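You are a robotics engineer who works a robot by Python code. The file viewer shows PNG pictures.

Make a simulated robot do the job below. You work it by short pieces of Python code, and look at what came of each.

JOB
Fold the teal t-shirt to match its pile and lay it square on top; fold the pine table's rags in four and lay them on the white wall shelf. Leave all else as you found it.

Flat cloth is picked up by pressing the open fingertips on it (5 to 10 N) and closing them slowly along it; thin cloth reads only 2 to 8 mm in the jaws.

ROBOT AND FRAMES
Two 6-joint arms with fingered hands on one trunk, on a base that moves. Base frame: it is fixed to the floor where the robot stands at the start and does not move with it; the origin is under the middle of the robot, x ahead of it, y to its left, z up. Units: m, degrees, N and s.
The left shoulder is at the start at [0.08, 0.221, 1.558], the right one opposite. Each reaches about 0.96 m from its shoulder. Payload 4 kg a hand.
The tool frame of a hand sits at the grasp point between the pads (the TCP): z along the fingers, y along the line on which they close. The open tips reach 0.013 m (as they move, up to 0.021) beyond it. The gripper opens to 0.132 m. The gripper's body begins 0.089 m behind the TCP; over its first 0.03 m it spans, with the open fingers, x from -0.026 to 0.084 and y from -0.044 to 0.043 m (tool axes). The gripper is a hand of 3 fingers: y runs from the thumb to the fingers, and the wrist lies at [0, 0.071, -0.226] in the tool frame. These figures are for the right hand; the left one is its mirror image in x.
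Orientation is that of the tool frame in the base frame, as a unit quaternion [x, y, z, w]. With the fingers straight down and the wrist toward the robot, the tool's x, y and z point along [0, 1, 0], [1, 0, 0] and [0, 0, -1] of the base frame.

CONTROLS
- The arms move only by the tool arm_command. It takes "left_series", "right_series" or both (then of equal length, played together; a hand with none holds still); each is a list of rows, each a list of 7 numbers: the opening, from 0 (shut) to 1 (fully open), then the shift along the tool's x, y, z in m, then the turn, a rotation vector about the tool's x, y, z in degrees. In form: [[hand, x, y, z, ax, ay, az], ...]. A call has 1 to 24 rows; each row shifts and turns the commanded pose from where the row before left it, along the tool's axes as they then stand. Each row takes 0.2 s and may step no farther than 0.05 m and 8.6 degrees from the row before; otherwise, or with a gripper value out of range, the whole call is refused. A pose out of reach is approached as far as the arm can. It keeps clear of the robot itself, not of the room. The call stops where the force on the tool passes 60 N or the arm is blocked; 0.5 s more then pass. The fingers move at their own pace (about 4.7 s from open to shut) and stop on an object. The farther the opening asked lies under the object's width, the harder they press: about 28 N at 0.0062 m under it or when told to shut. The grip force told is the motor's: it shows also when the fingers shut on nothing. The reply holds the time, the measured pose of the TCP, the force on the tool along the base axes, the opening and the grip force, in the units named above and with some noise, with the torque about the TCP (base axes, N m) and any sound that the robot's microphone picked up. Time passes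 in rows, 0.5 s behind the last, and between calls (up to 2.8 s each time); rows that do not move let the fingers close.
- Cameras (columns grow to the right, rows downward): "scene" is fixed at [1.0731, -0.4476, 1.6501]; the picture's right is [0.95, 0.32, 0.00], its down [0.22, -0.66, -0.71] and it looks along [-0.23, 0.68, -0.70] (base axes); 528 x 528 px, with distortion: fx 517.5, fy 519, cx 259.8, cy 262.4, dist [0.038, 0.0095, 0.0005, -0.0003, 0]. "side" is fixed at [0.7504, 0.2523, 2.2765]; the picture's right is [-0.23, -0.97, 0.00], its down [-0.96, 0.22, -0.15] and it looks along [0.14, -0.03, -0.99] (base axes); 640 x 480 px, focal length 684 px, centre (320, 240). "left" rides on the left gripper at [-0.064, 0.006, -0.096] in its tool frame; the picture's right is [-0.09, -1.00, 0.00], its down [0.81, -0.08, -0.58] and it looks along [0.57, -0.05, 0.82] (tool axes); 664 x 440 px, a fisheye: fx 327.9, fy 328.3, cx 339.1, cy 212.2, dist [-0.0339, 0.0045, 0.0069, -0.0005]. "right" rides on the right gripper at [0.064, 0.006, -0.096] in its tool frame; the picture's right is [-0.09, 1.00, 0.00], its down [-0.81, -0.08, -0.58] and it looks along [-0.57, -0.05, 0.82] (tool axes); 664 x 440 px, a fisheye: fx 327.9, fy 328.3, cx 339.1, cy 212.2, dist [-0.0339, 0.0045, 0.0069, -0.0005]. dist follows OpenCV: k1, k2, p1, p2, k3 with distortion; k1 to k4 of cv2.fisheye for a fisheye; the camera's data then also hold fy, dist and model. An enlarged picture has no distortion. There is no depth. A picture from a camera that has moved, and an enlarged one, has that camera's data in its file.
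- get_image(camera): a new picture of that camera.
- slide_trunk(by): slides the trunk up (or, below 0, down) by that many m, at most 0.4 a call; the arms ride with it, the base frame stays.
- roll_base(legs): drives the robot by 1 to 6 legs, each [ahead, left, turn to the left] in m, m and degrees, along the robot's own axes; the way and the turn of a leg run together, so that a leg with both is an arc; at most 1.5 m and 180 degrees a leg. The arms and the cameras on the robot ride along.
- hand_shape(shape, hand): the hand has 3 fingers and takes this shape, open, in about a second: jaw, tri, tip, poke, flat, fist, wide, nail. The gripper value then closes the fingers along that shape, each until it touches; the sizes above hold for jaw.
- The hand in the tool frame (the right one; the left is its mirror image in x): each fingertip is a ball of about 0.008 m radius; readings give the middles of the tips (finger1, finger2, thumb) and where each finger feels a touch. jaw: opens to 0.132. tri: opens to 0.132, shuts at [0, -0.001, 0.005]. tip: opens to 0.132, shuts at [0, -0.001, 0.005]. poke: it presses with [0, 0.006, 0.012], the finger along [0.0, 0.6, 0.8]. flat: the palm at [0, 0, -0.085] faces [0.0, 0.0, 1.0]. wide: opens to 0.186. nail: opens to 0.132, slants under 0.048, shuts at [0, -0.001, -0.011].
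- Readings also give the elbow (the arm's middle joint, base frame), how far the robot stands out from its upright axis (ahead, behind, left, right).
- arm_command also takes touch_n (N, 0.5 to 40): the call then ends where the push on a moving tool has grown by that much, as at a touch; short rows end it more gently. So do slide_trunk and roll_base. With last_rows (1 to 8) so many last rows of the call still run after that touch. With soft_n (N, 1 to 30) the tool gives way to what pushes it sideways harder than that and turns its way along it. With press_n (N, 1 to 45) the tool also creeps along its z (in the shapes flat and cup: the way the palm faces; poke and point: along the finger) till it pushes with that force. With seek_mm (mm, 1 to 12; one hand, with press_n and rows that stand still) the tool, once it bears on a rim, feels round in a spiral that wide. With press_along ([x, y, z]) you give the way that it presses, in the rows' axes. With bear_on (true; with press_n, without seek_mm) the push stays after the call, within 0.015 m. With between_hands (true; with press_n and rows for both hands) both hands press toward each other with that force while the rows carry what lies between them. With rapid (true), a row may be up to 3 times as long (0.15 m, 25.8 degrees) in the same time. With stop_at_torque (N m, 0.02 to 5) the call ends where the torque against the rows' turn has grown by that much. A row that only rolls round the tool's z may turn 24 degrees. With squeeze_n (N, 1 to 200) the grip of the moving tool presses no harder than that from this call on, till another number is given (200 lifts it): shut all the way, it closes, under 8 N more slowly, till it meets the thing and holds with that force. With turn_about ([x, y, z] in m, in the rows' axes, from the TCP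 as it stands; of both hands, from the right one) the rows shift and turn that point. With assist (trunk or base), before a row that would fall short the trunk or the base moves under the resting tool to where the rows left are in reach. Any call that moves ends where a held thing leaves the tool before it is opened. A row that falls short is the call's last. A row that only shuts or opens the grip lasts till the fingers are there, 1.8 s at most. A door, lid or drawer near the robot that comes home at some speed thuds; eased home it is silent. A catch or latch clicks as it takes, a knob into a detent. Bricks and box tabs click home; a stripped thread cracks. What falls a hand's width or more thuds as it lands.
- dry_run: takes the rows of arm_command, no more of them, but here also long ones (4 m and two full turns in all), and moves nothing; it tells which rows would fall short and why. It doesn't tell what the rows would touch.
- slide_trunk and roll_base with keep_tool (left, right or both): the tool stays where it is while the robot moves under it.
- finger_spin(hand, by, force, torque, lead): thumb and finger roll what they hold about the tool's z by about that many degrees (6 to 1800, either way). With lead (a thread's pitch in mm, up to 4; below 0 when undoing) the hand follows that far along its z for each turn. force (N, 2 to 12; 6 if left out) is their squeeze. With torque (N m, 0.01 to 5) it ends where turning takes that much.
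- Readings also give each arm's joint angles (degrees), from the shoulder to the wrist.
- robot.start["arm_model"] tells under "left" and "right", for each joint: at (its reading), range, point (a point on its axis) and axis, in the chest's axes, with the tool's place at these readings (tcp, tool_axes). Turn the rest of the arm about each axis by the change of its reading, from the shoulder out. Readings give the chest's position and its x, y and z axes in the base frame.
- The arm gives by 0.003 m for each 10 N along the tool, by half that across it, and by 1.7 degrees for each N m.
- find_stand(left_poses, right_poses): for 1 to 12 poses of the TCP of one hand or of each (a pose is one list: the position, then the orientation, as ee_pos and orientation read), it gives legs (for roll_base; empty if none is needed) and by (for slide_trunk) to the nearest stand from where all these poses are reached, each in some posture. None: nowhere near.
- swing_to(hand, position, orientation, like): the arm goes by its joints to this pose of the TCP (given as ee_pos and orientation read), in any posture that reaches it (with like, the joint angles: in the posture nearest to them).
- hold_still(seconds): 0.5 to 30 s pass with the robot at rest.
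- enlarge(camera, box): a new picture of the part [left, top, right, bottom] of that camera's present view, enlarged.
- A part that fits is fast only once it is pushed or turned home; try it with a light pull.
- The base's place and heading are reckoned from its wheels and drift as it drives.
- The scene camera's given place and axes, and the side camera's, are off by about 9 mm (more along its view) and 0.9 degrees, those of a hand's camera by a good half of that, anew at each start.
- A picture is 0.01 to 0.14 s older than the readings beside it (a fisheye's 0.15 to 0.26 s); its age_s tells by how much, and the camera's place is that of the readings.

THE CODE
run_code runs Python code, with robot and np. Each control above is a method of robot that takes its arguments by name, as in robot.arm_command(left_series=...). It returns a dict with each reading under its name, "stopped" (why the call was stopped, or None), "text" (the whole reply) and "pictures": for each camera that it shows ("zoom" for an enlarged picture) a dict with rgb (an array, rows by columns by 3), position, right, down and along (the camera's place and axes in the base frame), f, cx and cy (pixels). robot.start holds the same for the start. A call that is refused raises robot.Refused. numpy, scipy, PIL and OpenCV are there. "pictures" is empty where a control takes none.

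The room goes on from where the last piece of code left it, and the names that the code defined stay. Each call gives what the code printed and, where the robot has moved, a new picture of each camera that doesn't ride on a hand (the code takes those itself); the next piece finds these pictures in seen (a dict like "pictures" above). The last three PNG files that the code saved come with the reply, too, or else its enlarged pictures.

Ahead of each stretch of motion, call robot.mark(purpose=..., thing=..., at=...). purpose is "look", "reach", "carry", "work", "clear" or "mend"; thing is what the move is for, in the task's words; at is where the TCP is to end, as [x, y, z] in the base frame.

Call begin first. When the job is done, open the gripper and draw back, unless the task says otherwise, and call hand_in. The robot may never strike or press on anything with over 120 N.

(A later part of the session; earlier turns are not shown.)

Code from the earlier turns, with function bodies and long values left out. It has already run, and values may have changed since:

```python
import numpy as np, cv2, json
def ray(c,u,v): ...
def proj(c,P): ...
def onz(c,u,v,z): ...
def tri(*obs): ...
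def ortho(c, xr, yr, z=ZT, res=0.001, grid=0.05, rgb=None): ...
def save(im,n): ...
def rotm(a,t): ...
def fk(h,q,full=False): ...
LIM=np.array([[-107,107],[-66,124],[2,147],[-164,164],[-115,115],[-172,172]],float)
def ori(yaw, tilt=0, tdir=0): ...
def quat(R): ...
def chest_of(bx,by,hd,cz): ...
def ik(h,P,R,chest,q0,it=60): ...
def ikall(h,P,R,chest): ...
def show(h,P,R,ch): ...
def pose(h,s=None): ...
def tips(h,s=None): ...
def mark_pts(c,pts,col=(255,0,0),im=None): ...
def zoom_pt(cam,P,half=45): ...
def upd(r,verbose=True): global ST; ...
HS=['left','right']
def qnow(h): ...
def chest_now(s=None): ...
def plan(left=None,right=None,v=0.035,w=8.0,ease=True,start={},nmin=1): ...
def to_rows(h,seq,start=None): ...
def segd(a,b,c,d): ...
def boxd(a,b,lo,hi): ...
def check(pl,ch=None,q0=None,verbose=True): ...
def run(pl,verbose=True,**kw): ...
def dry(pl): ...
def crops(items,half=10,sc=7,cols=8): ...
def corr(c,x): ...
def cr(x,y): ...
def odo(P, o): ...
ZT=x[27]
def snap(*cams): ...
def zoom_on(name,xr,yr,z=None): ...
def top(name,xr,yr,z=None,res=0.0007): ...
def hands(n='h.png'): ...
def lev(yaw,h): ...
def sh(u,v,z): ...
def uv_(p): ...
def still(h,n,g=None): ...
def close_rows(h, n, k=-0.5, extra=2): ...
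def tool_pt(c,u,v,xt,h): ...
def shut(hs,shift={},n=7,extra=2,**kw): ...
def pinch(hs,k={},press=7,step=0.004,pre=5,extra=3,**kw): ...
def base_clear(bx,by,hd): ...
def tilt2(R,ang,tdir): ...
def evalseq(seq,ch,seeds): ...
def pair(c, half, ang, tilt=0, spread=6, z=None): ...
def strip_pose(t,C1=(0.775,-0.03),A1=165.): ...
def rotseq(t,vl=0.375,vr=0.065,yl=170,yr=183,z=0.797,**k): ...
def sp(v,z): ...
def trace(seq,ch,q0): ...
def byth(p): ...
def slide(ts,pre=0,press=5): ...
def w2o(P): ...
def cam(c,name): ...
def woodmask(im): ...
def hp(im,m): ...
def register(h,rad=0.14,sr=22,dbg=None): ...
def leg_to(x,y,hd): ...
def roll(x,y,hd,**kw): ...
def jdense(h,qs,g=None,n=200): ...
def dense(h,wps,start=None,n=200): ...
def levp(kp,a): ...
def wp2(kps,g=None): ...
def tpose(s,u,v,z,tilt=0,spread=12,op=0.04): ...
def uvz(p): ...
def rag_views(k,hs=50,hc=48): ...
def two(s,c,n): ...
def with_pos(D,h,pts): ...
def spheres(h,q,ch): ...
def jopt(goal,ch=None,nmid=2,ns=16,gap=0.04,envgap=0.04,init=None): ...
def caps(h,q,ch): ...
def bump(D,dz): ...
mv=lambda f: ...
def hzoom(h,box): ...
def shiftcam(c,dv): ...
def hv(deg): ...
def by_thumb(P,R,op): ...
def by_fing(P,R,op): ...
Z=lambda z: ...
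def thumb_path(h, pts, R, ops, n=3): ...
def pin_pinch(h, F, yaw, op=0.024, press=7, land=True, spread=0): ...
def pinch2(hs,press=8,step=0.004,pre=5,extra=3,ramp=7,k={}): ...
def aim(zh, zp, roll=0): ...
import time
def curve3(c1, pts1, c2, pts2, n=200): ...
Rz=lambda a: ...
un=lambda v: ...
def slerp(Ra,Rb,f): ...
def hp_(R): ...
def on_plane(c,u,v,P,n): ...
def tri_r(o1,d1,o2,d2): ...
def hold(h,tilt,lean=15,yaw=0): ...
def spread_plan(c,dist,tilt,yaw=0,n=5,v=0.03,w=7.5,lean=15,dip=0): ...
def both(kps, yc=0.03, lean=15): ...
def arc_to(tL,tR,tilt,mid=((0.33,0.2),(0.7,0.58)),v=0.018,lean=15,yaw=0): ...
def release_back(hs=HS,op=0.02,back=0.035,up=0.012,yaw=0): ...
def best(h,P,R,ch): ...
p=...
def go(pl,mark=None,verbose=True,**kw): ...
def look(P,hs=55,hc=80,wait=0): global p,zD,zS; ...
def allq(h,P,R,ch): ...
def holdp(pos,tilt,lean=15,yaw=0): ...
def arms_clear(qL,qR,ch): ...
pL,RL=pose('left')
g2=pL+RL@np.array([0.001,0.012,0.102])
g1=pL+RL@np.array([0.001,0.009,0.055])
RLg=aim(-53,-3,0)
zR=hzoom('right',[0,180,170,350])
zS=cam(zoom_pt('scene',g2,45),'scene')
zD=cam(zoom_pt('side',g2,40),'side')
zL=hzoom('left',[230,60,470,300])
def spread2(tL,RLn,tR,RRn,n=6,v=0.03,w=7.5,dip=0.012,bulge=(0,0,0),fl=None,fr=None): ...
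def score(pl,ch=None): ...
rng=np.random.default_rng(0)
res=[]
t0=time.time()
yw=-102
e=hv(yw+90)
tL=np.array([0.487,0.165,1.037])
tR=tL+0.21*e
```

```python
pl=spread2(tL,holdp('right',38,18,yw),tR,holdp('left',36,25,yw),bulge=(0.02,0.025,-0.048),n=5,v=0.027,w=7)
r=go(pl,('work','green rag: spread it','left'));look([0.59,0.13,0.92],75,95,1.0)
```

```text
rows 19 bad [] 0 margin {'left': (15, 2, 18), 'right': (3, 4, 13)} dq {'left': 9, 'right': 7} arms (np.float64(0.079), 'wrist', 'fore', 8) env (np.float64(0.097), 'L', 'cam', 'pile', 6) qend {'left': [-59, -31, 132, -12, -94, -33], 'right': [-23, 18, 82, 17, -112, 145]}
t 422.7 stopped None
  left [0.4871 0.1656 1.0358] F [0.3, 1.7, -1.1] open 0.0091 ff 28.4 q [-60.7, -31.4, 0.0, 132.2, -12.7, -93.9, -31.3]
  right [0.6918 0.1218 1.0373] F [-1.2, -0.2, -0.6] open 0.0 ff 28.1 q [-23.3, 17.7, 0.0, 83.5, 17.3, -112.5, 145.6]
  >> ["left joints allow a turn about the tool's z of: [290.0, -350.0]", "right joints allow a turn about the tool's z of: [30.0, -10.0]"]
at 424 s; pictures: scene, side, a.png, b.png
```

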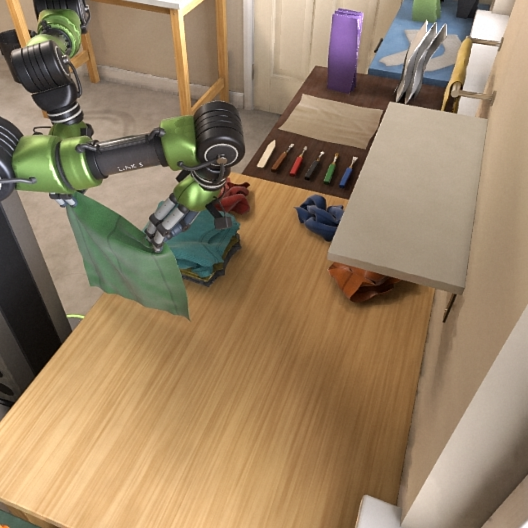

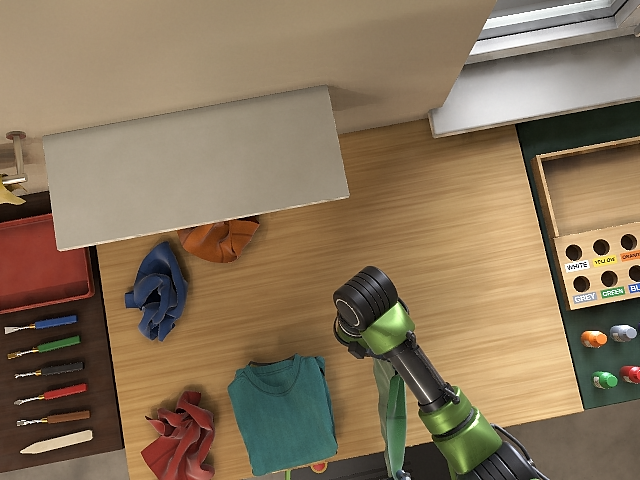

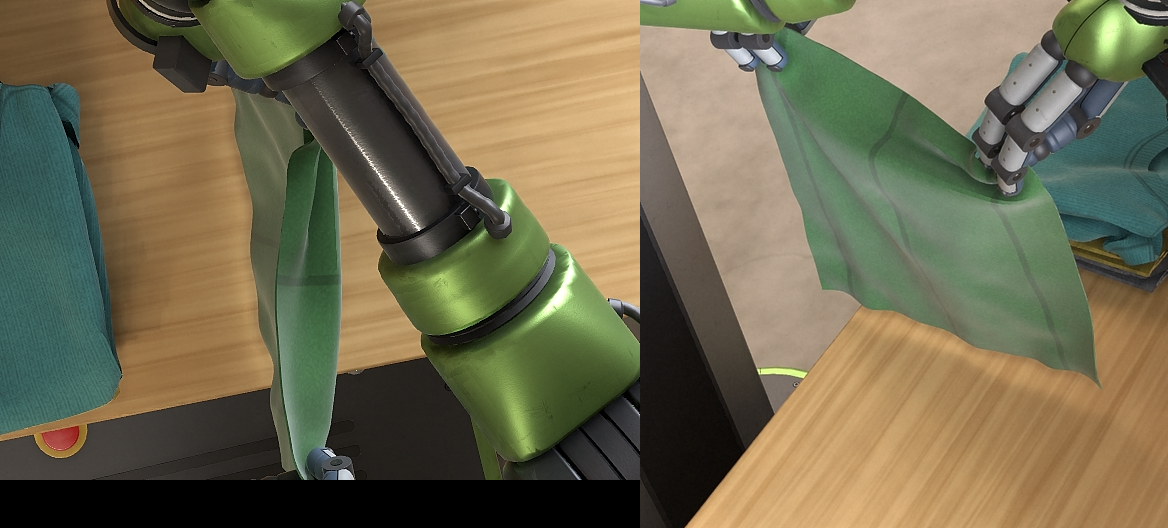

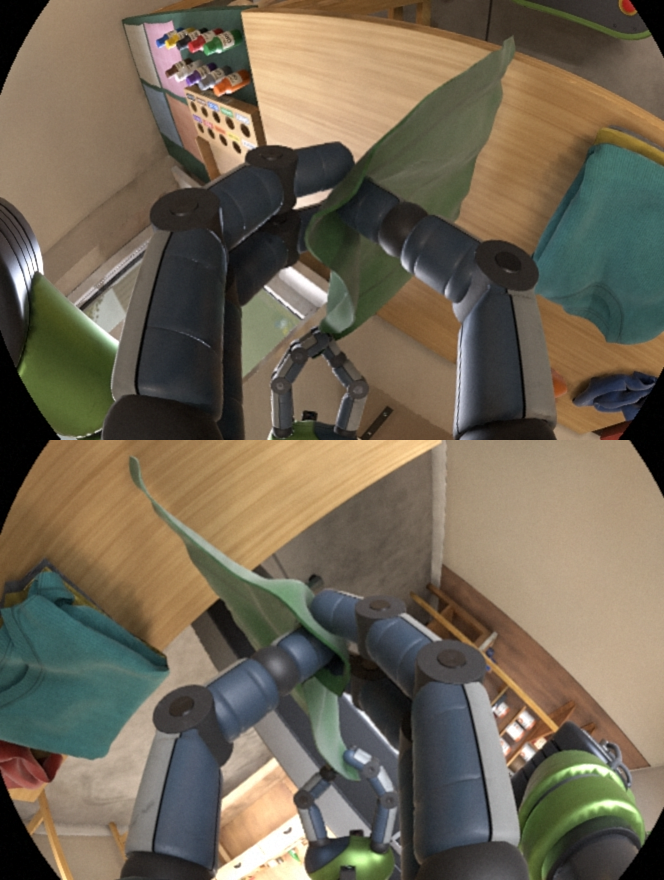

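```python
bN,e=tri((zS,182,290),(p['left'],513,38));print(bN,e)
bF,e=tri((zS,461,388),(p['right'],135,17));print(bF,e,np.linalg.norm(bN-bF))
print(onz(zD,272,386,ZT),onz(zD,120,412,ZT),onz(zD,420,358,ZT),onz(zD,600,322,ZT))
def side_kps(kps,o,yw,near='left',leans=(18,25),dist=0.212):
    # kps: (s along the lay direction, z, tilt[, shift along the edge]); o: near TCP at s=0
    u=hv(yw);e=hv(yw+90);far='right' if near=='left' else 'left';W={near:[],far:[]}
    for k in kps:
        P=np.array([o[0],o[1],k[1]])+u*k[0]+e*(k[3] if len(k)>3 else 0)
        W[near].append((P,holdp('right',k[2],leans[0],yw),0));W[far].append((P+e*dist,holdp('left',k[2],leans[1],yw),0))
    return W
o=pose('left')[0]
pl=plan(**side_kps([(0.022,1.014,38,0.003),(0.062,0.982,40,0.008),(0.11,0.935,42,0.012),(0.148,0.893,44,0.014)],o,yw,leans=(22,28)),v=0.02);ok,q=check(pl);print(score(pl));dry(pl)
```

```text
[0.4741 0.1621 0.7961] [0.0015, 0.0015]
[0.7271 0.1333 0.812 ] [0.0031, 0.0031] 0.2552084487261903
[0.4988 0.161  0.7819] [0.5047 0.2622 0.7819] [0.4947 0.0617 0.7819] [ 0.4909 -0.06    0.7819]
rows 13 bad [] 0 margin {'left': (16, 2, 0), 'right': (3, 4, 0)} dq {'left': 5, 'right': 3} arms (np.float64(0.08), 'wrist', 'upper', 9) env (np.float64(0.139), 'L', 'fing', 'pile', 7) qend {'left': [-77, -12, 92, -15, -72, -6], 'right': [-8, 16, 58, 7, -95, 129]}
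(0, np.float64(3.3125548224148105), np.float64(0.08004209831819925), np.float64(4.686267803126505))
every row is in reach
left fingertips at the last pose, as now bent (base frame): [[0.458, 0.011, 0.893], [0.481, 0.014, 0.899], [0.47, 0.021, 0.891]]
right fingertips at the last pose, as now bent (base frame): [[0.683, -0.039, 0.888], [0.664, -0.024, 0.894], [0.676, -0.026, 0.889]]
at 424 s; pictures: scene, side
```

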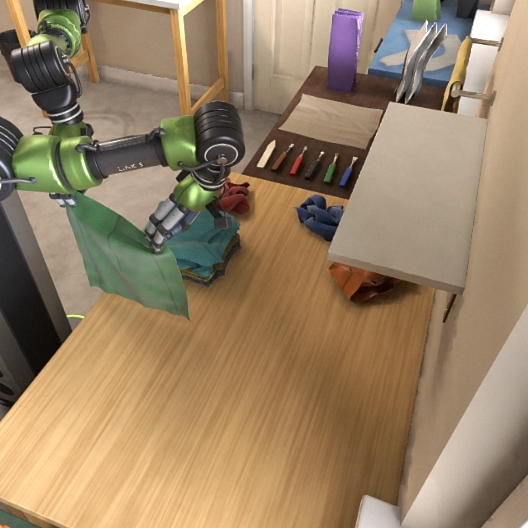

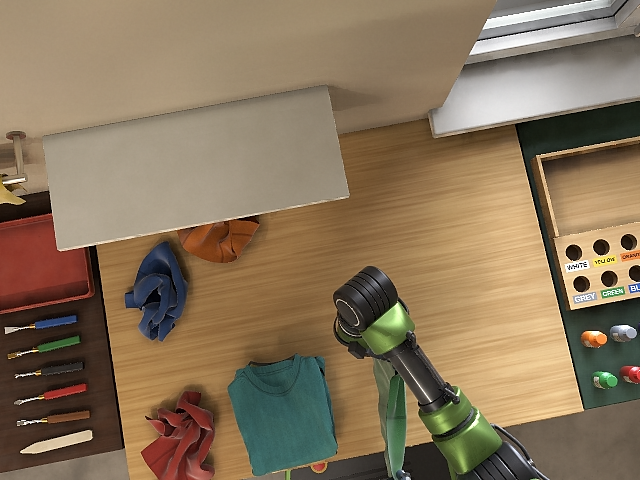

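```python
pl=plan(**side_kps([(0.022,1.014,38),(0.062,0.982,40),(0.11,0.935,42),(0.148,0.893,44)],o,yw,leans=(22,28)),v=0.02)
r=go(pl,('work','green rag: first fold','left'));look([0.59,0.07,0.80],75,85,0.5)
```

```text
rows 13 bad [] 0 margin {'left': (16, 2, 0), 'right': (3, 4, 0)} dq {'left': 5, 'right': 3} arms (np.float64(0.08), 'wrist', 'upper', 9) env (np.float64(0.141), 'L', 'fing', 'pile', 7) qend {'left': [-80, -13, 93, -15, -73, -4], 'right': [-9, 14, 62, 7, -96, 129]}
t 428.0 stopped None
  left [0.456  0.0212 0.8928] F [1.0, 2.1, 0.0] open 0.0091 ff 28.1 q [-80.5, -12.8, 0.0, 93.2, -15.6, -73.2, -2.8]
  right [ 0.6645 -0.0233  0.8922] F [-1.3, 0.0, -0.8] open 0.0 ff 27.8 q [-9.1, 13.1, 0.0, 63.1, 7.3, -95.7, 129.3]
  >> ["left joints allow a turn about the tool's z of: [150.0, -190.0]", "right joints allow a turn about the tool's z of: [40.0, -60.0]"]
at 429 s; pictures: scene, side, a.png, b.png
```

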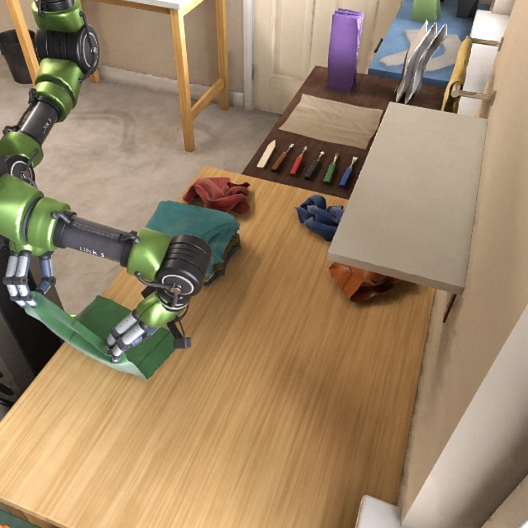

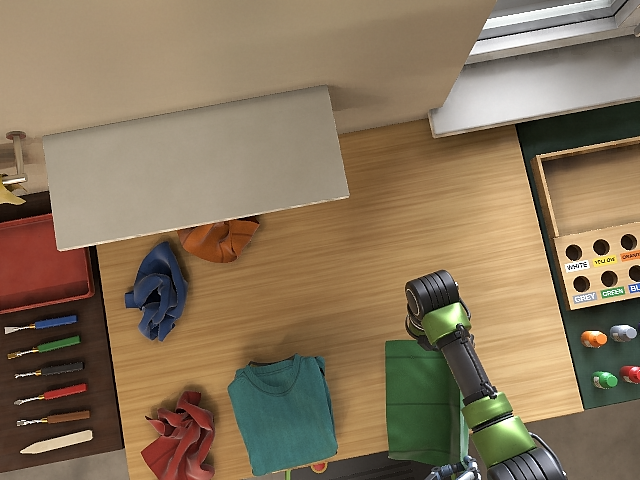

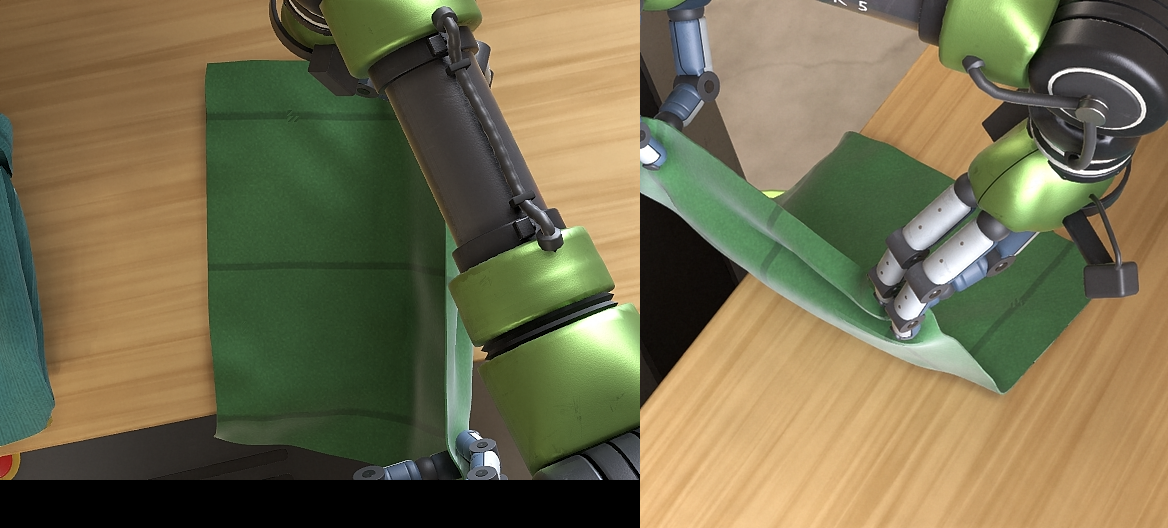

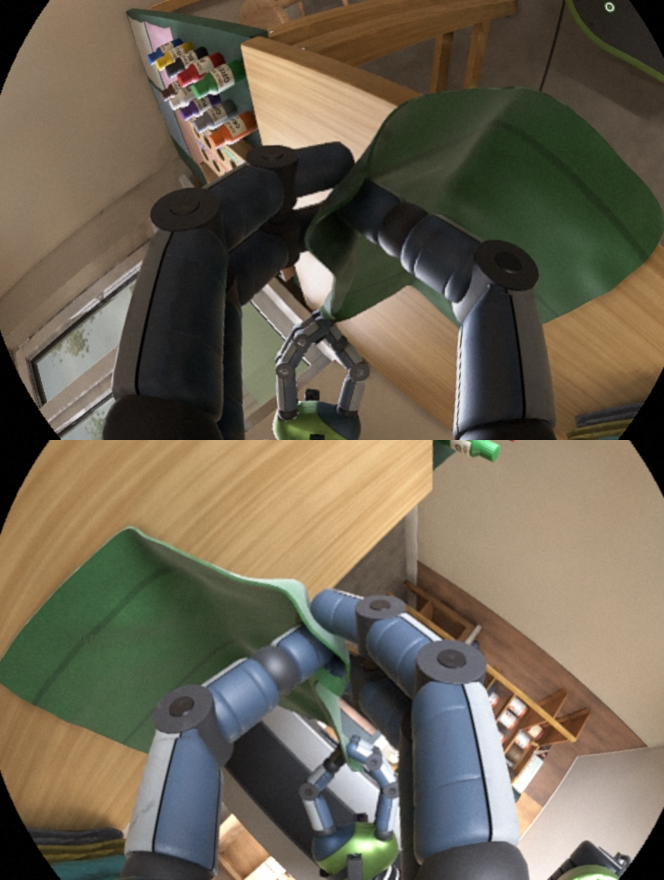

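```python
zc=ZT+0.002
Fc=onz(zD,207,64,zc);M=onz(zD,215,410,zc);e_=un(Fc-M);yw=np.degrees(np.arctan2(e_[1],e_[0]))-90;Nc=Fc-0.259*e_;u_=hv(yw);print(Fc,M,Nc,yw,onz(zS,362,392,zc))
print([round(float((pose(h)[0]-Nc)@e_),4) for h in HS],[round(float((pose(h)[0]-Nc)@u_),4) for h in HS])
def arc2(T,Rn,mid=((0.33,0.2),(0.7,0.58)),v=0.018):
    W={}
    for h in T:
        P,R=pose(h);t=np.array(T[h],float)
        W[h]=[(np.r_[P[:2]+(t-P)[:2]*a,P[2]+(t-P)[2]*b],slerp(R,Rn[h],a),0) for a,b in mid]+[(t,Rn[h],0)]
    return plan(**W,v=v)
T={'left':Nc+0.014*e_+0.042*u_,'right':Fc-0.027*e_+0.039*u_};T['left'][2]=ZT+0.029;T['right'][2]=ZT+0.029
pl=arc2(T,{'left':holdp('right',40,20,yw),'right':holdp('left',40,24,yw)});print(T);check(pl);print(score(pl))
```

```text
[0.7204 0.1067 0.7839] [0.5006 0.1539 0.7839] [0.4672 0.161  0.7839] -102.10726859910788 [ 0.6974 -0.0032  0.7839]
[0.0184, 0.2316] [0.1391, 0.139]
{'left': array([0.4721, 0.117 , 0.8109]), 'right': array([0.6859, 0.0742, 0.8109])}
rows 9 bad [('right', 7, np.float64(0.002)), ('right', 8, np.float64(0.007))] 2 margin {'left': (28, 0, 0), 'right': (3, 2, 8)} dq {'left': 2, 'right': 16} arms (np.float64(0.089), 'wrist', 'upper', 0) env (np.float64(0.055), 'L', 'palm', 'pile', 8) qend {'left': [-70, -19, 84, -16, -60, -11], 'right': [-20, 39, 5, 14, -58, 129]}
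(np.float64(0.008511164724114612), np.float64(10.111600458217008), np.float64(0.08917665058845764), np.float64(16.372141822531685))
at 429 s; pictures: none, as the robot has not moved
```

```python
pl=arc2(T,{'left':holdp('right',40,20,yw),'right':holdp('left',38,15,yw)})
r=go(pl,('work','green rag: first fold','left'));look([0.59,0.07,0.80],70,80,0.5)
```

```text
rows 9 bad [] 0 margin {'left': (28, 0, 0), 'right': (21, 4, 0)} dq {'left': 2, 'right': 5} arms (np.float64(0.088), 'wrist', 'upper', 0) env (np.float64(0.055), 'L', 'palm', 'pile', 8) qend {'left': [-70, -19, 84, -16, -60, -11], 'right': [-22, 21, 40, 9, -69, 130]}
t 430.9 stopped None
  left [0.4723 0.1166 0.8108] F [1.7, 1.1, 0.1] open 0.0087 ff 27.7 q [-70.8, -19.0, 0.0, 84.6, -16.0, -59.7, -10.7]
  right [0.6848 0.0744 0.8105] F [-2.5, -1.1, 0.0] open 0.0 ff 27.2 q [-22.4, 20.0, 0.0, 41.7, 9.3, -69.8, 130.0]
  >> ["left joints allow a turn about the tool's z of: [130.0, -200.0]", "right joints allow a turn about the tool's z of: [30.0, -20.0]"]
at 431 s; pictures: scene, side, a.png, b.png
```

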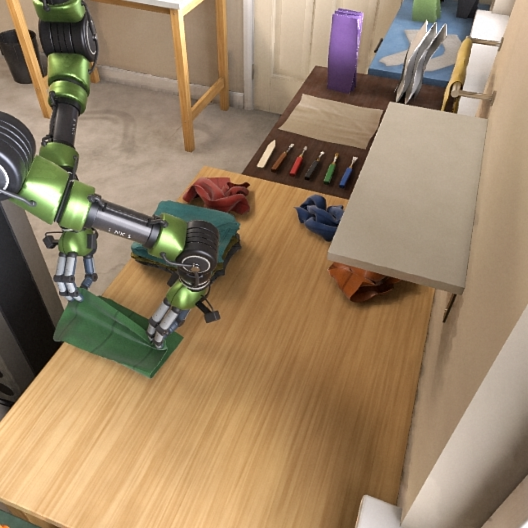

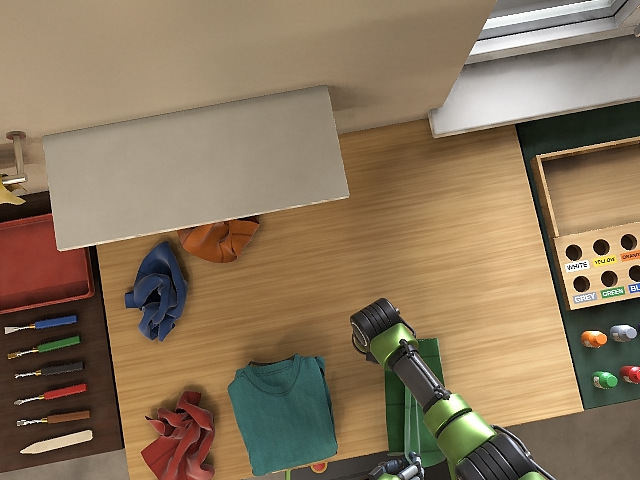

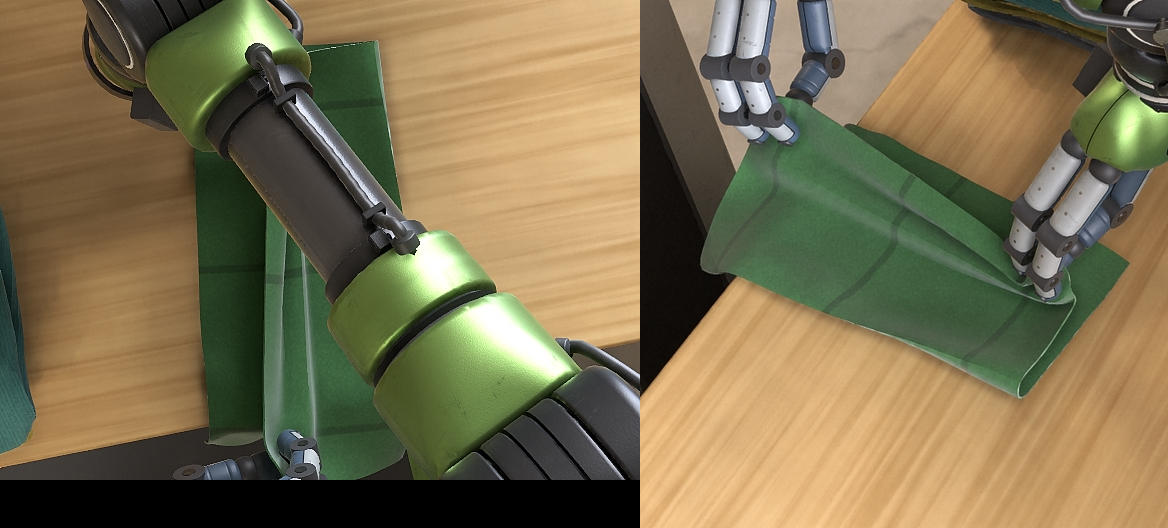

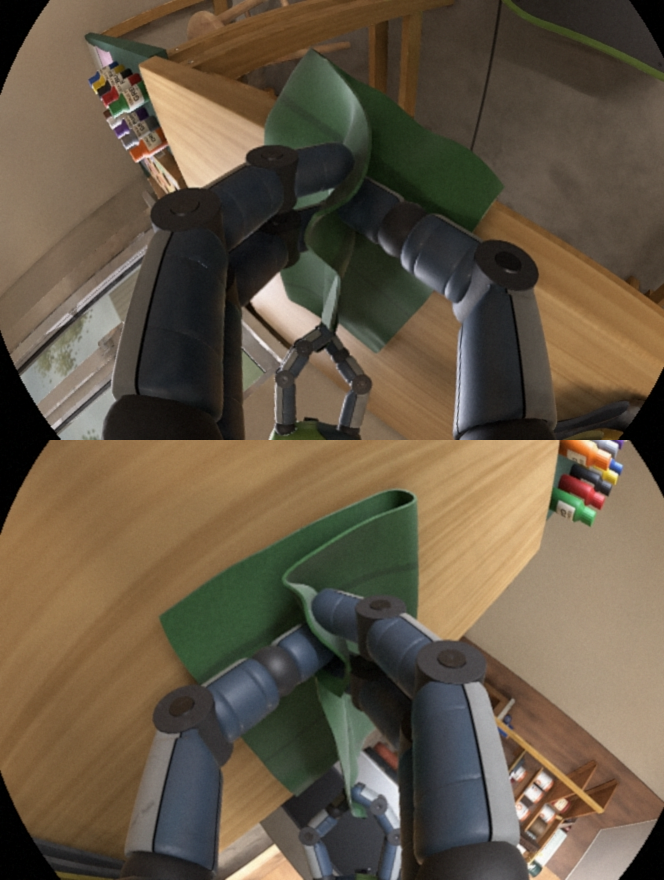

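```python
print([round(float((onz(zD,*uv,ZT+0.007)-Nc)@u_),4) for uv in[(378,42),(390,130),(402,205),(405,450)]],round(float((onz(zS,380,396,ZT+0.003)-Nc)@u_),4))
pL,RL=pose('left');pR,RR=pose('right')
r=go(plan(left=[(pL-0.006*u_,RL,0)],right=[(pR+0.011*u_+Z(0.002),RR,0)],v=0.006),('work','green rag: first fold','right'),False)
pl=release_back(yaw=yw,back=0.04,up=0.016)
r=go(pl,('clear','green rag','right'));look([0.59,0.07,0.80],70,80,0.5)
```

```text
[0.1116, 0.1172, 0.1231, 0.1197] 0.1071
rows 2 bad [] 0 margin {'left': (37, 0, 0), 'right': (40, 2, 0)} dq {'left': 1, 'right': 2} arms (np.float64(0.156), 'wrist', 'fore', 0) env (np.float64(0.05), 'L', 'palm', 'pile', 1) qend {'left': [-69, -19, 85, -16, -59, -12], 'right': [-21, 19, 43, 9, -71, 129]}
  >> ["left joints allow a turn about the tool's z of: [130.0, -200.0]", "right joints allow a turn about the tool's z of: [30.0, -30.0]"]
rows 6 bad [] 0 margin {'left': (38, 0, 0), 'right': (39, 5, 5)} dq {'left': 3, 'right': 2} arms (np.float64(0.155), 'wrist', 'fore', 1) env (np.float64(0.024), 'L', 'fing', 'pile', 5) qend {'left': [-62, -26, 93, -14, -59, -20], 'right': [-25, 21, 44, 10, -73, 133]}
t 434.7 stopped None
  left [0.4817 0.1615 0.8331] F [0.1, 1.4, -1.1] open 0.019 ff 0.1 q [-63.0, -25.9, 0.0, 93.3, -14.7, -59.6, -19.3]
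  right [0.6914 0.103  0.834 ] F [-1.2, -1.1, -0.2] open 0.0217 ff 0.0 q [-25.4, 20.5, 0.0, 45.6, 9.4, -73.7, 133.5]
  >> ["left joints allow a turn about the tool's z of: [120.0, -220.0]", "right joints allow a turn about the tool's z of: [30.0, -30.0]"]
at 435 s; pictures: scene, side, a.png, b.png
```

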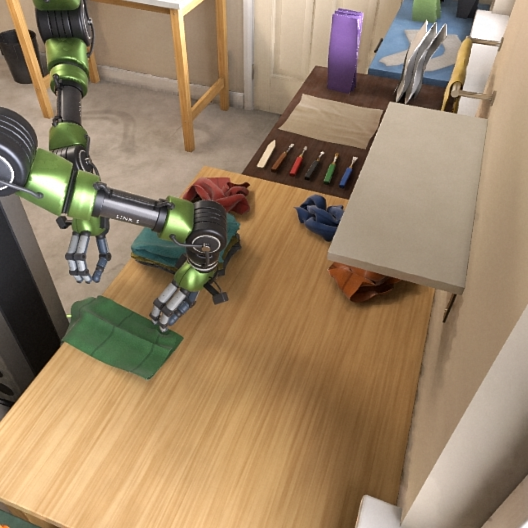

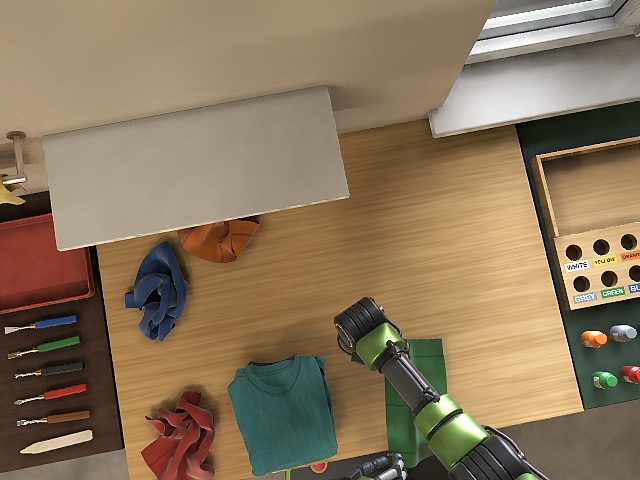

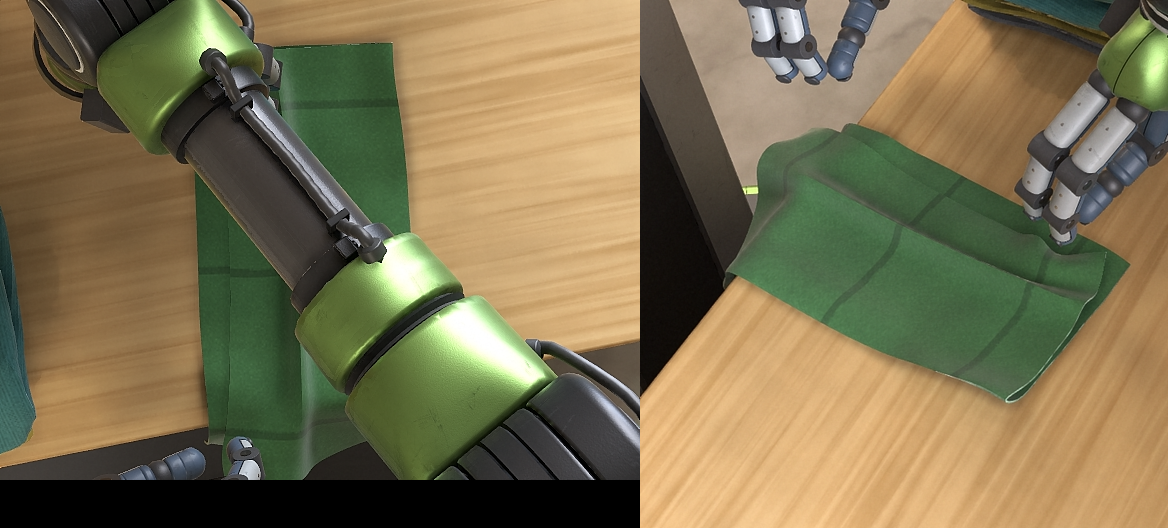

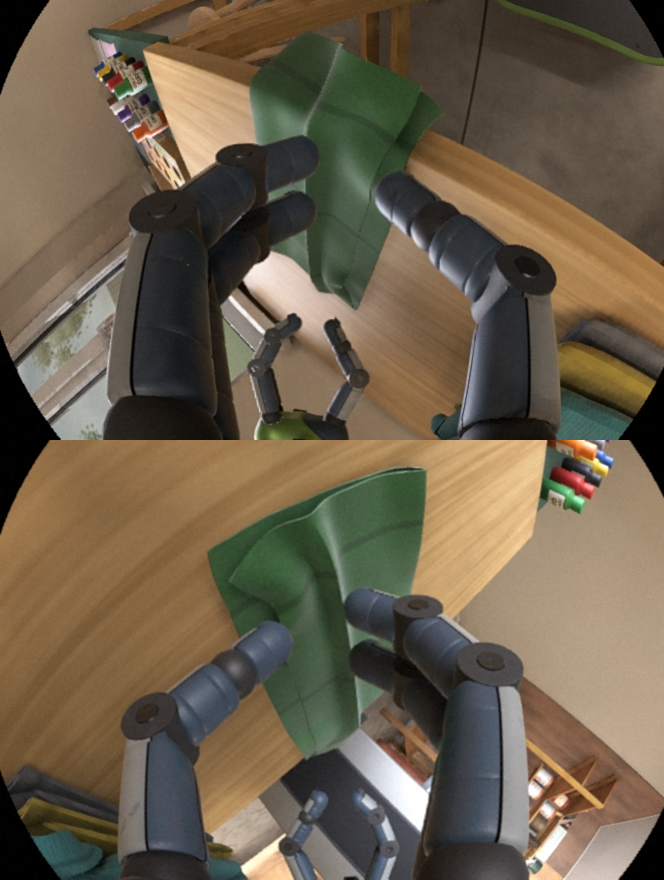

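```python
upd(robot.hold_still(seconds=0.5),False)
zL=hzoom('left',[230,10,470,210]);save(zL['rgb'],'b.png');zS=cam(robot.enlarge(camera='scene',box=[50,285,120,355])['pictures']['zoom'],'scene');zD=cam(robot.enlarge(camera='side',box=[375,420,455,480])['pictures']['zoom'],'side');two(zD,zS,'a.png')
```

```text
at 436 s; pictures: scene, side, b.png, a.png
```

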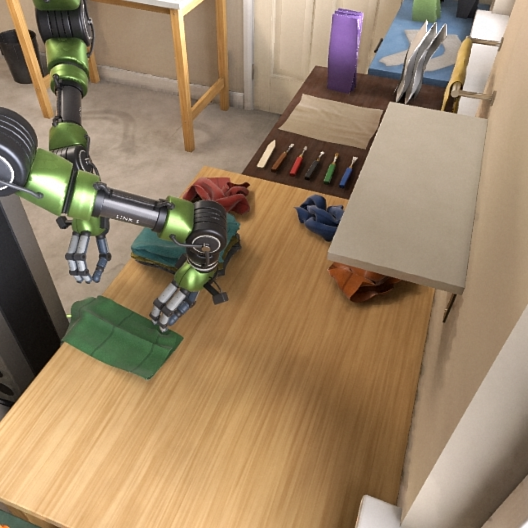

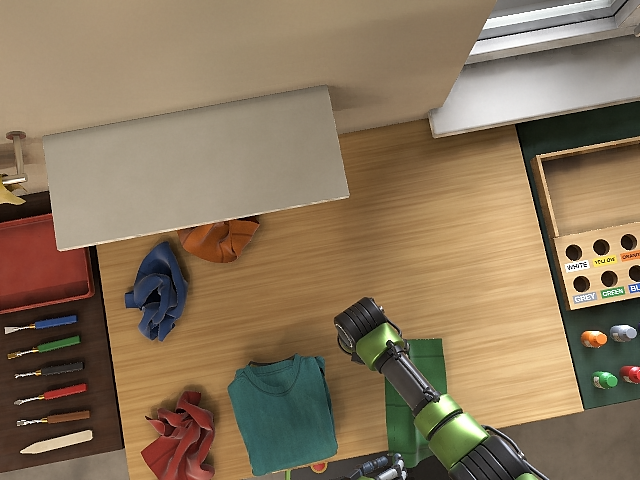

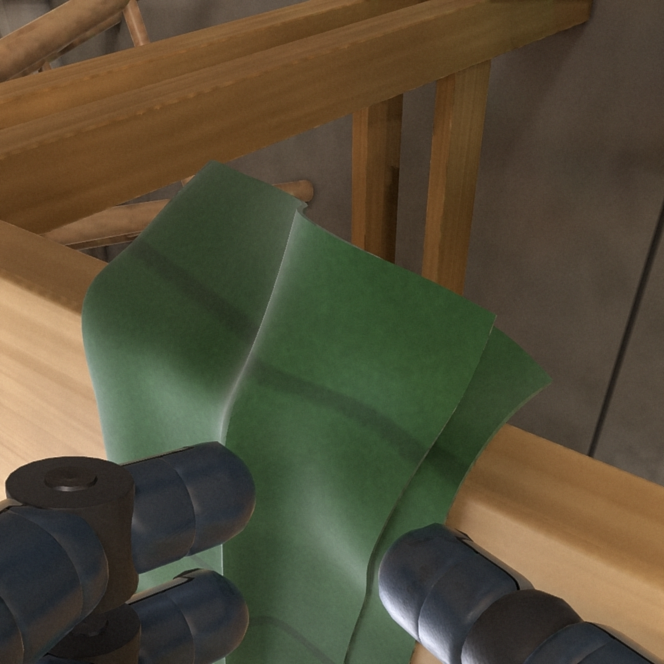

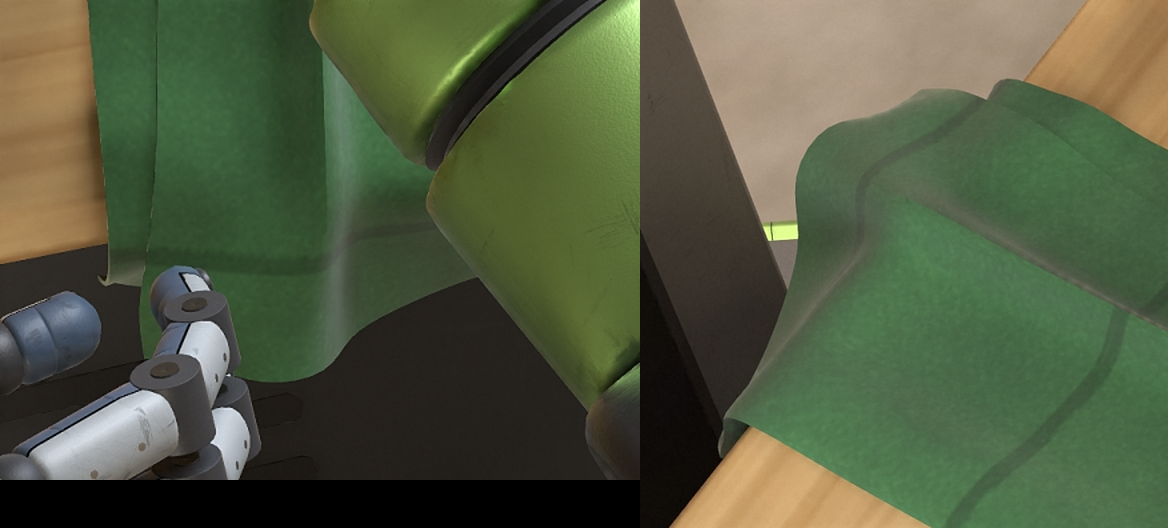

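```python
print('bottom corner',tri((zL,551,381),(zD,98,278)))
print('top corner',tri((zL,496,316),(zD,145,358)))
print('ridge',tri((zL,298,210),(zD,325,370)),tri((zL,298,210),(zS,158,170)))
print('crease',tri((zL,211,162),(zS,82,455)))
curve3(zD,[(250,381),(290,381),(360,330),(420,298),(470,279)],zL,[(496,316),(430,280),(360,248),(298,210),(305,204),(260,183),(211,162)])
print(onz(zL,506,424,ZT),onz(zL,664,484,ZT),onz(zL,0,220,ZT),onz(zL,105,262,ZT))
```

```text
bottom corner (array([0.4847, 0.157 , 0.7533]), [0.0004, 0.0004])
top corner (array([0.4652, 0.1507, 0.77  ]), [0.0006, 0.0006])
ridge (array([0.4527, 0.1052, 0.7748]), [0.0003, 0.0003]) (array([0.453 , 0.1073, 0.776 ]), [0.0009, 0.0009])
crease (array([0.4635, 0.0353, 0.7356]), [0.0008, 0.0008])
(250, 381) [360. 248.] [0.455  0.1254 0.7793] 0.0001
(290, 381) [319. 223.] [0.4525 0.115  0.779 ] 0.0
(360, 330) [299. 201.] [0.4574 0.0921 0.7602] 0.0001
(420, 298) [270. 188.] [0.4599 0.0733 0.7506] 0.0
(470, 279) [244. 176.] [0.4608 0.0584 0.7453] 0.0
[0.4788 0.1628 0.7819] [0.4791 0.1931 0.7819] [ 0.4729 -0.0124  0.7819] [0.4746 0.0394 0.7819]
at 436 s; pictures: none, as the robot has not moved
```

```python
pL,RL=pose('left');pR,RR=pose('right')
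ys=-11;Rs=ori(ys,58,ys);op=0.085
th0=np.array([0.4835,0.088,0.724]);thA=th0-0.05*hv(ys)
pA=by_thumb(thA+Z(0.004),Rs,op);p0=by_thumb(th0,Rs,op);print(pA,p0,p0+Rs@np.array([0,op/2+0.008,0.005]))
RLn=ori(-20,45,-20)
L=[([0.50,0.20,0.92],slerp(RL,RLn,0.15),0.025),([0.60,0.32,0.98],slerp(RL,RLn,0.6),0.03),([0.67,0.42,0.98],slerp(RL,RLn,0.9),0.03),([0.69,0.47,0.97],RLn,0.03)]
R=[([0.68,0.08,0.875],slerp(RR,Rs,0.15),0.04),([0.60,0.06,0.89],slerp(RR,Rs,0.6),0.07),(pA+[0.005,0,0.08],Rs,op),(pA,Rs,op)]
pl=plan(left=L,right=R,v=0.03,w=7);ok,q=check(pl);print(score(pl));dry(pl)
for P_,t in((p0,58),(p0+Z(0.06),58),([0.53,0.08,0.87],40),([0.60,0.065,0.875],20),([0.65,0.055,0.84],5),([0.67,0.05,0.815],-3)): print(P_,best('right',P_,ori(ys,t,ys),chest_now()))
```

```text
[0.4579 0.093  0.7738] [0.507  0.0834 0.7698] [0.5374 0.0775 0.81  ]
rows 21 bad [] 0 margin {'left': (24, 2, 8), 'right': (4, 0, 18)} dq {'left': 9, 'right': 12} arms (np.float64(0.04), 'fing', 'wrist', 8) env (np.float64(0.025), 'L', 'fing', 'pile', 0) qend {'left': [21, -18, 112, 3, -90, -41], 'right': [-103, -19, 71, -19, -61, 125]}
(0, np.float64(3.715784705561461), np.float64(0.04004546561011499), np.float64(11.83194064131861))
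every row is in reach
left fingertips at the last pose, as now bent (base frame): [[0.703, 0.451, 0.98], [0.711, 0.474, 0.98], [0.681, 0.472, 0.955]]
right fingertips at the last pose, as now bent (base frame): [[0.474, 0.102, 0.787], [0.469, 0.078, 0.787], [0.451, 0.094, 0.756]]
[0.507  0.0834 0.7698] [-85, -21, 71, -22, -54, 109]
[0.507  0.0834 0.8298] [-85, -27, 88, -20, -64, 105]
[0.53, 0.08, 0.87] [-52, -30, 104, 0, -74, 63]
[0.6, 0.065, 0.875] [-21, -16, 99, 11, -100, 32]
[0.65, 0.055, 0.84] [-12, 1, 76, 14, -109, 23]
[0.67, 0.05, 0.815] [-9, 12, 56, 14, -108, 19]
at 436 s; pictures: scene, side
```

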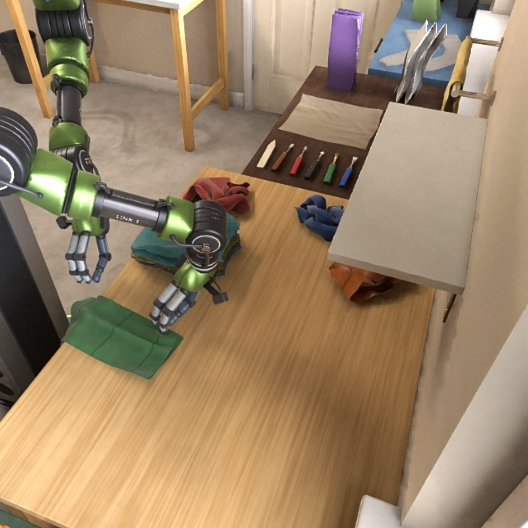

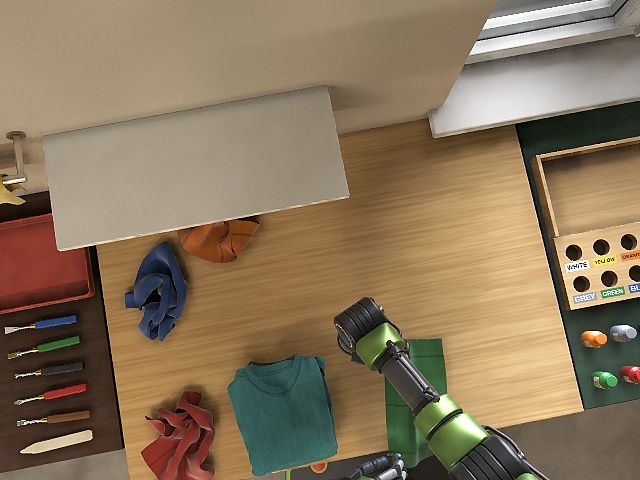

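```python
thp=np.array([P+R_@np.array([0,-(g*0.132/2+0.009),0.004]) for P,R_,g in pl['right']]);print(thp[8:].round(3))
if all((t[2]>0.812) or (t[0]<0.441) for t in thp[3:]):
    r=go(pl,('reach','green rag: overhanging end','right'));look([0.48,0.09,0.77],50,45,0);zR=hzoom('right',[130,40,470,380]);save(zR['rgb'],'b.png')
```

```text
[[0.618 0.088 0.854]
 [0.601 0.084 0.855]
 [0.585 0.081 0.855]
 [0.559 0.084 0.847]
 [0.53  0.086 0.842]
 [0.502 0.09  0.836]
 [0.474 0.095 0.828]
 [0.452 0.098 0.819]
 [0.44  0.098 0.81 ]
 [0.437 0.098 0.789]
 [0.435 0.098 0.76 ]
 [0.434 0.098 0.738]
 [0.434 0.098 0.728]]
rows 21 bad [] 0 margin {'left': (24, 2, 8), 'right': (4, 0, 18)} dq {'left': 9, 'right': 12} arms (np.float64(0.04), 'fing', 'wrist', 8) env (np.float64(0.025), 'L', 'fing', 'pile', 0) qend {'left': [21, -18, 112, 3, -90, -41], 'right': [-103, -19, 71, -19, -61, 125]}
t 440.4 stopped None
  left [0.6903 0.4686 0.9714] F [0.5, 1.9, -0.4] open 0.0281 ff 0.1 q [21.5, -18.8, 0.0, 112.9, 3.3, -90.2, -41.5]
  right [0.4577 0.0924 0.7748] F [1.1, -0.2, -1.7] open 0.084 ff 0.2 q [-104.1, -19.4, 0.0, 71.3, -18.7, -61.2, 125.4]
  >> ["left joints allow a turn about the tool's z of: [100.0, -180.0]", "right joints allow a turn about the tool's z of: [10.0, -100.0]"]
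at 440 s; pictures: scene, side, a.png, b.png
```

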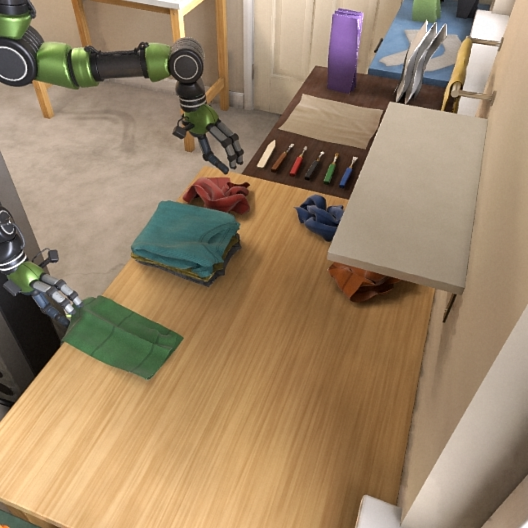

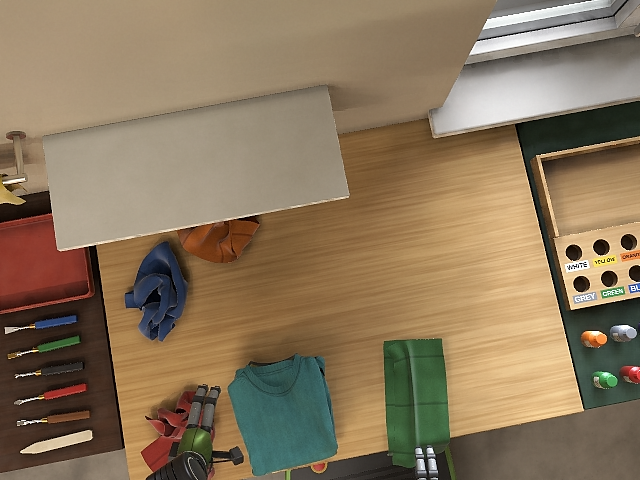

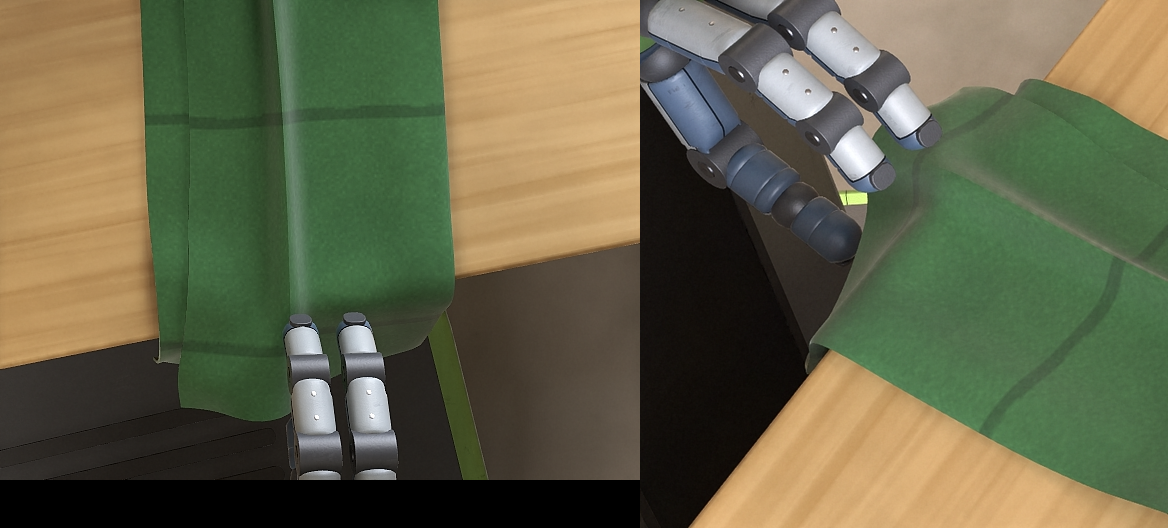

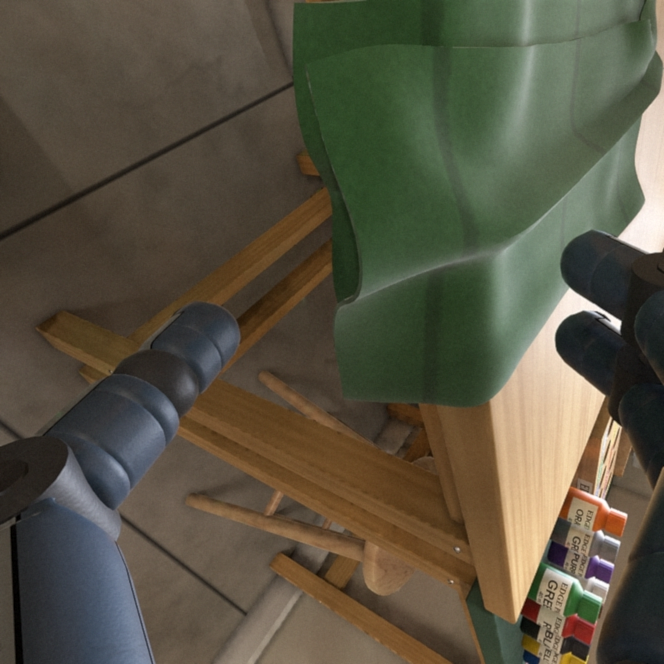

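```python
for uv in[(295,5),(320,170),(333,240),(338,300),(338,340)]:
    o_,d_=ray(zR,*uv);print(uv,[(o_+d_*(x-o_[0])/d_[0]).round(3).tolist() for x in(0.46,0.467,0.474,0.481)])
print('table edge',on_plane(zR,488,405,[0,0,ZT],np.array([0,0,1.])),on_plane(zR,520,618,[0,0,ZT],np.array([0,0,1.])), 'lower rim',on_plane(zR,437,405,[0.494,0,0],un([1,-0.025,0])))
```

```text
(295, 5) [[0.46, 0.16, 0.774], [0.467, 0.159, 0.767], [0.474, 0.158, 0.76], [0.481, 0.156, 0.753]]
(320, 170) [[0.46, 0.132, 0.767], [0.467, 0.128, 0.759], [0.474, 0.123, 0.751], [0.481, 0.119, 0.743]]
(333, 240) [[0.46, 0.114, 0.763], [0.467, 0.108, 0.755], [0.474, 0.102, 0.746], [0.481, 0.095, 0.738]]
(338, 300) [[0.46, 0.093, 0.756], [0.467, 0.085, 0.747], [0.474, 0.076, 0.738], [0.481, 0.068, 0.729]]
(338, 340) [[0.46, 0.075, 0.749], [0.467, 0.064, 0.739], [0.474, 0.054, 0.729], [0.481, 0.043, 0.72]]
table edge [0.4874 0.0241 0.7819] [ 0.4907 -0.2774  0.7819] lower rim [ 0.494  -0.0009  0.751 ]
at 440 s; pictures: none, as the robot has not moved
```

```python
def TH(x,z,y0=0.0885): return np.array([x,y0+(x-0.483)*np.tan(np.radians(ys)),z])
W=[(by_thumb(TH(x,z),Rs,o),Rs,o) for x,z,o in((0.468,0.722,0.085),(0.482,0.730,0.085),(0.4825,0.757,0.082),(0.479,0.790,0.07))]
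r=go(plan(right=W,v=0.014),('reach','green rag: overhanging end'));print(tips('right'));look([0.49,0.09,0.79],50,45,0);zR=hzoom('right',[130,40,470,380]);save(zR['rgb'],'b.png')
```

```text
rows 10 bad [] 0 margin {'right': (6, 0, 0)} dq {'right': 5} arms (np.float64(0.232), 'upper', 'fore', 9) env (np.float64(0.066), 'R', 'palm', 'table', 4) qend {'right': [-88, -27, 87, -20, -65, 108]}
t 442.9 stopped None
  left [0.6905 0.469  0.9711] F [0.8, 1.8, 0.0] open 0.0281 ff 0.1 q [21.6, -18.7, 0.0, 112.8, 3.3, -90.2, -41.6]
  right [0.4985 0.0856 0.8291] F [1.5, 0.2, -1.9] open 0.0692 ff 0.1 q [-88.6, -27.1, 0.0, 87.8, -19.4, -64.6, 108.1]
  >> ["right joints allow a turn about the tool's z of: [40.0, -90.0]"]
[[0.5278 0.0925 0.8627]
 [0.5236 0.0688 0.8635]
 [0.4785 0.0888 0.7893]]
at 443 s; pictures: scene, side, a.png, b.png
```

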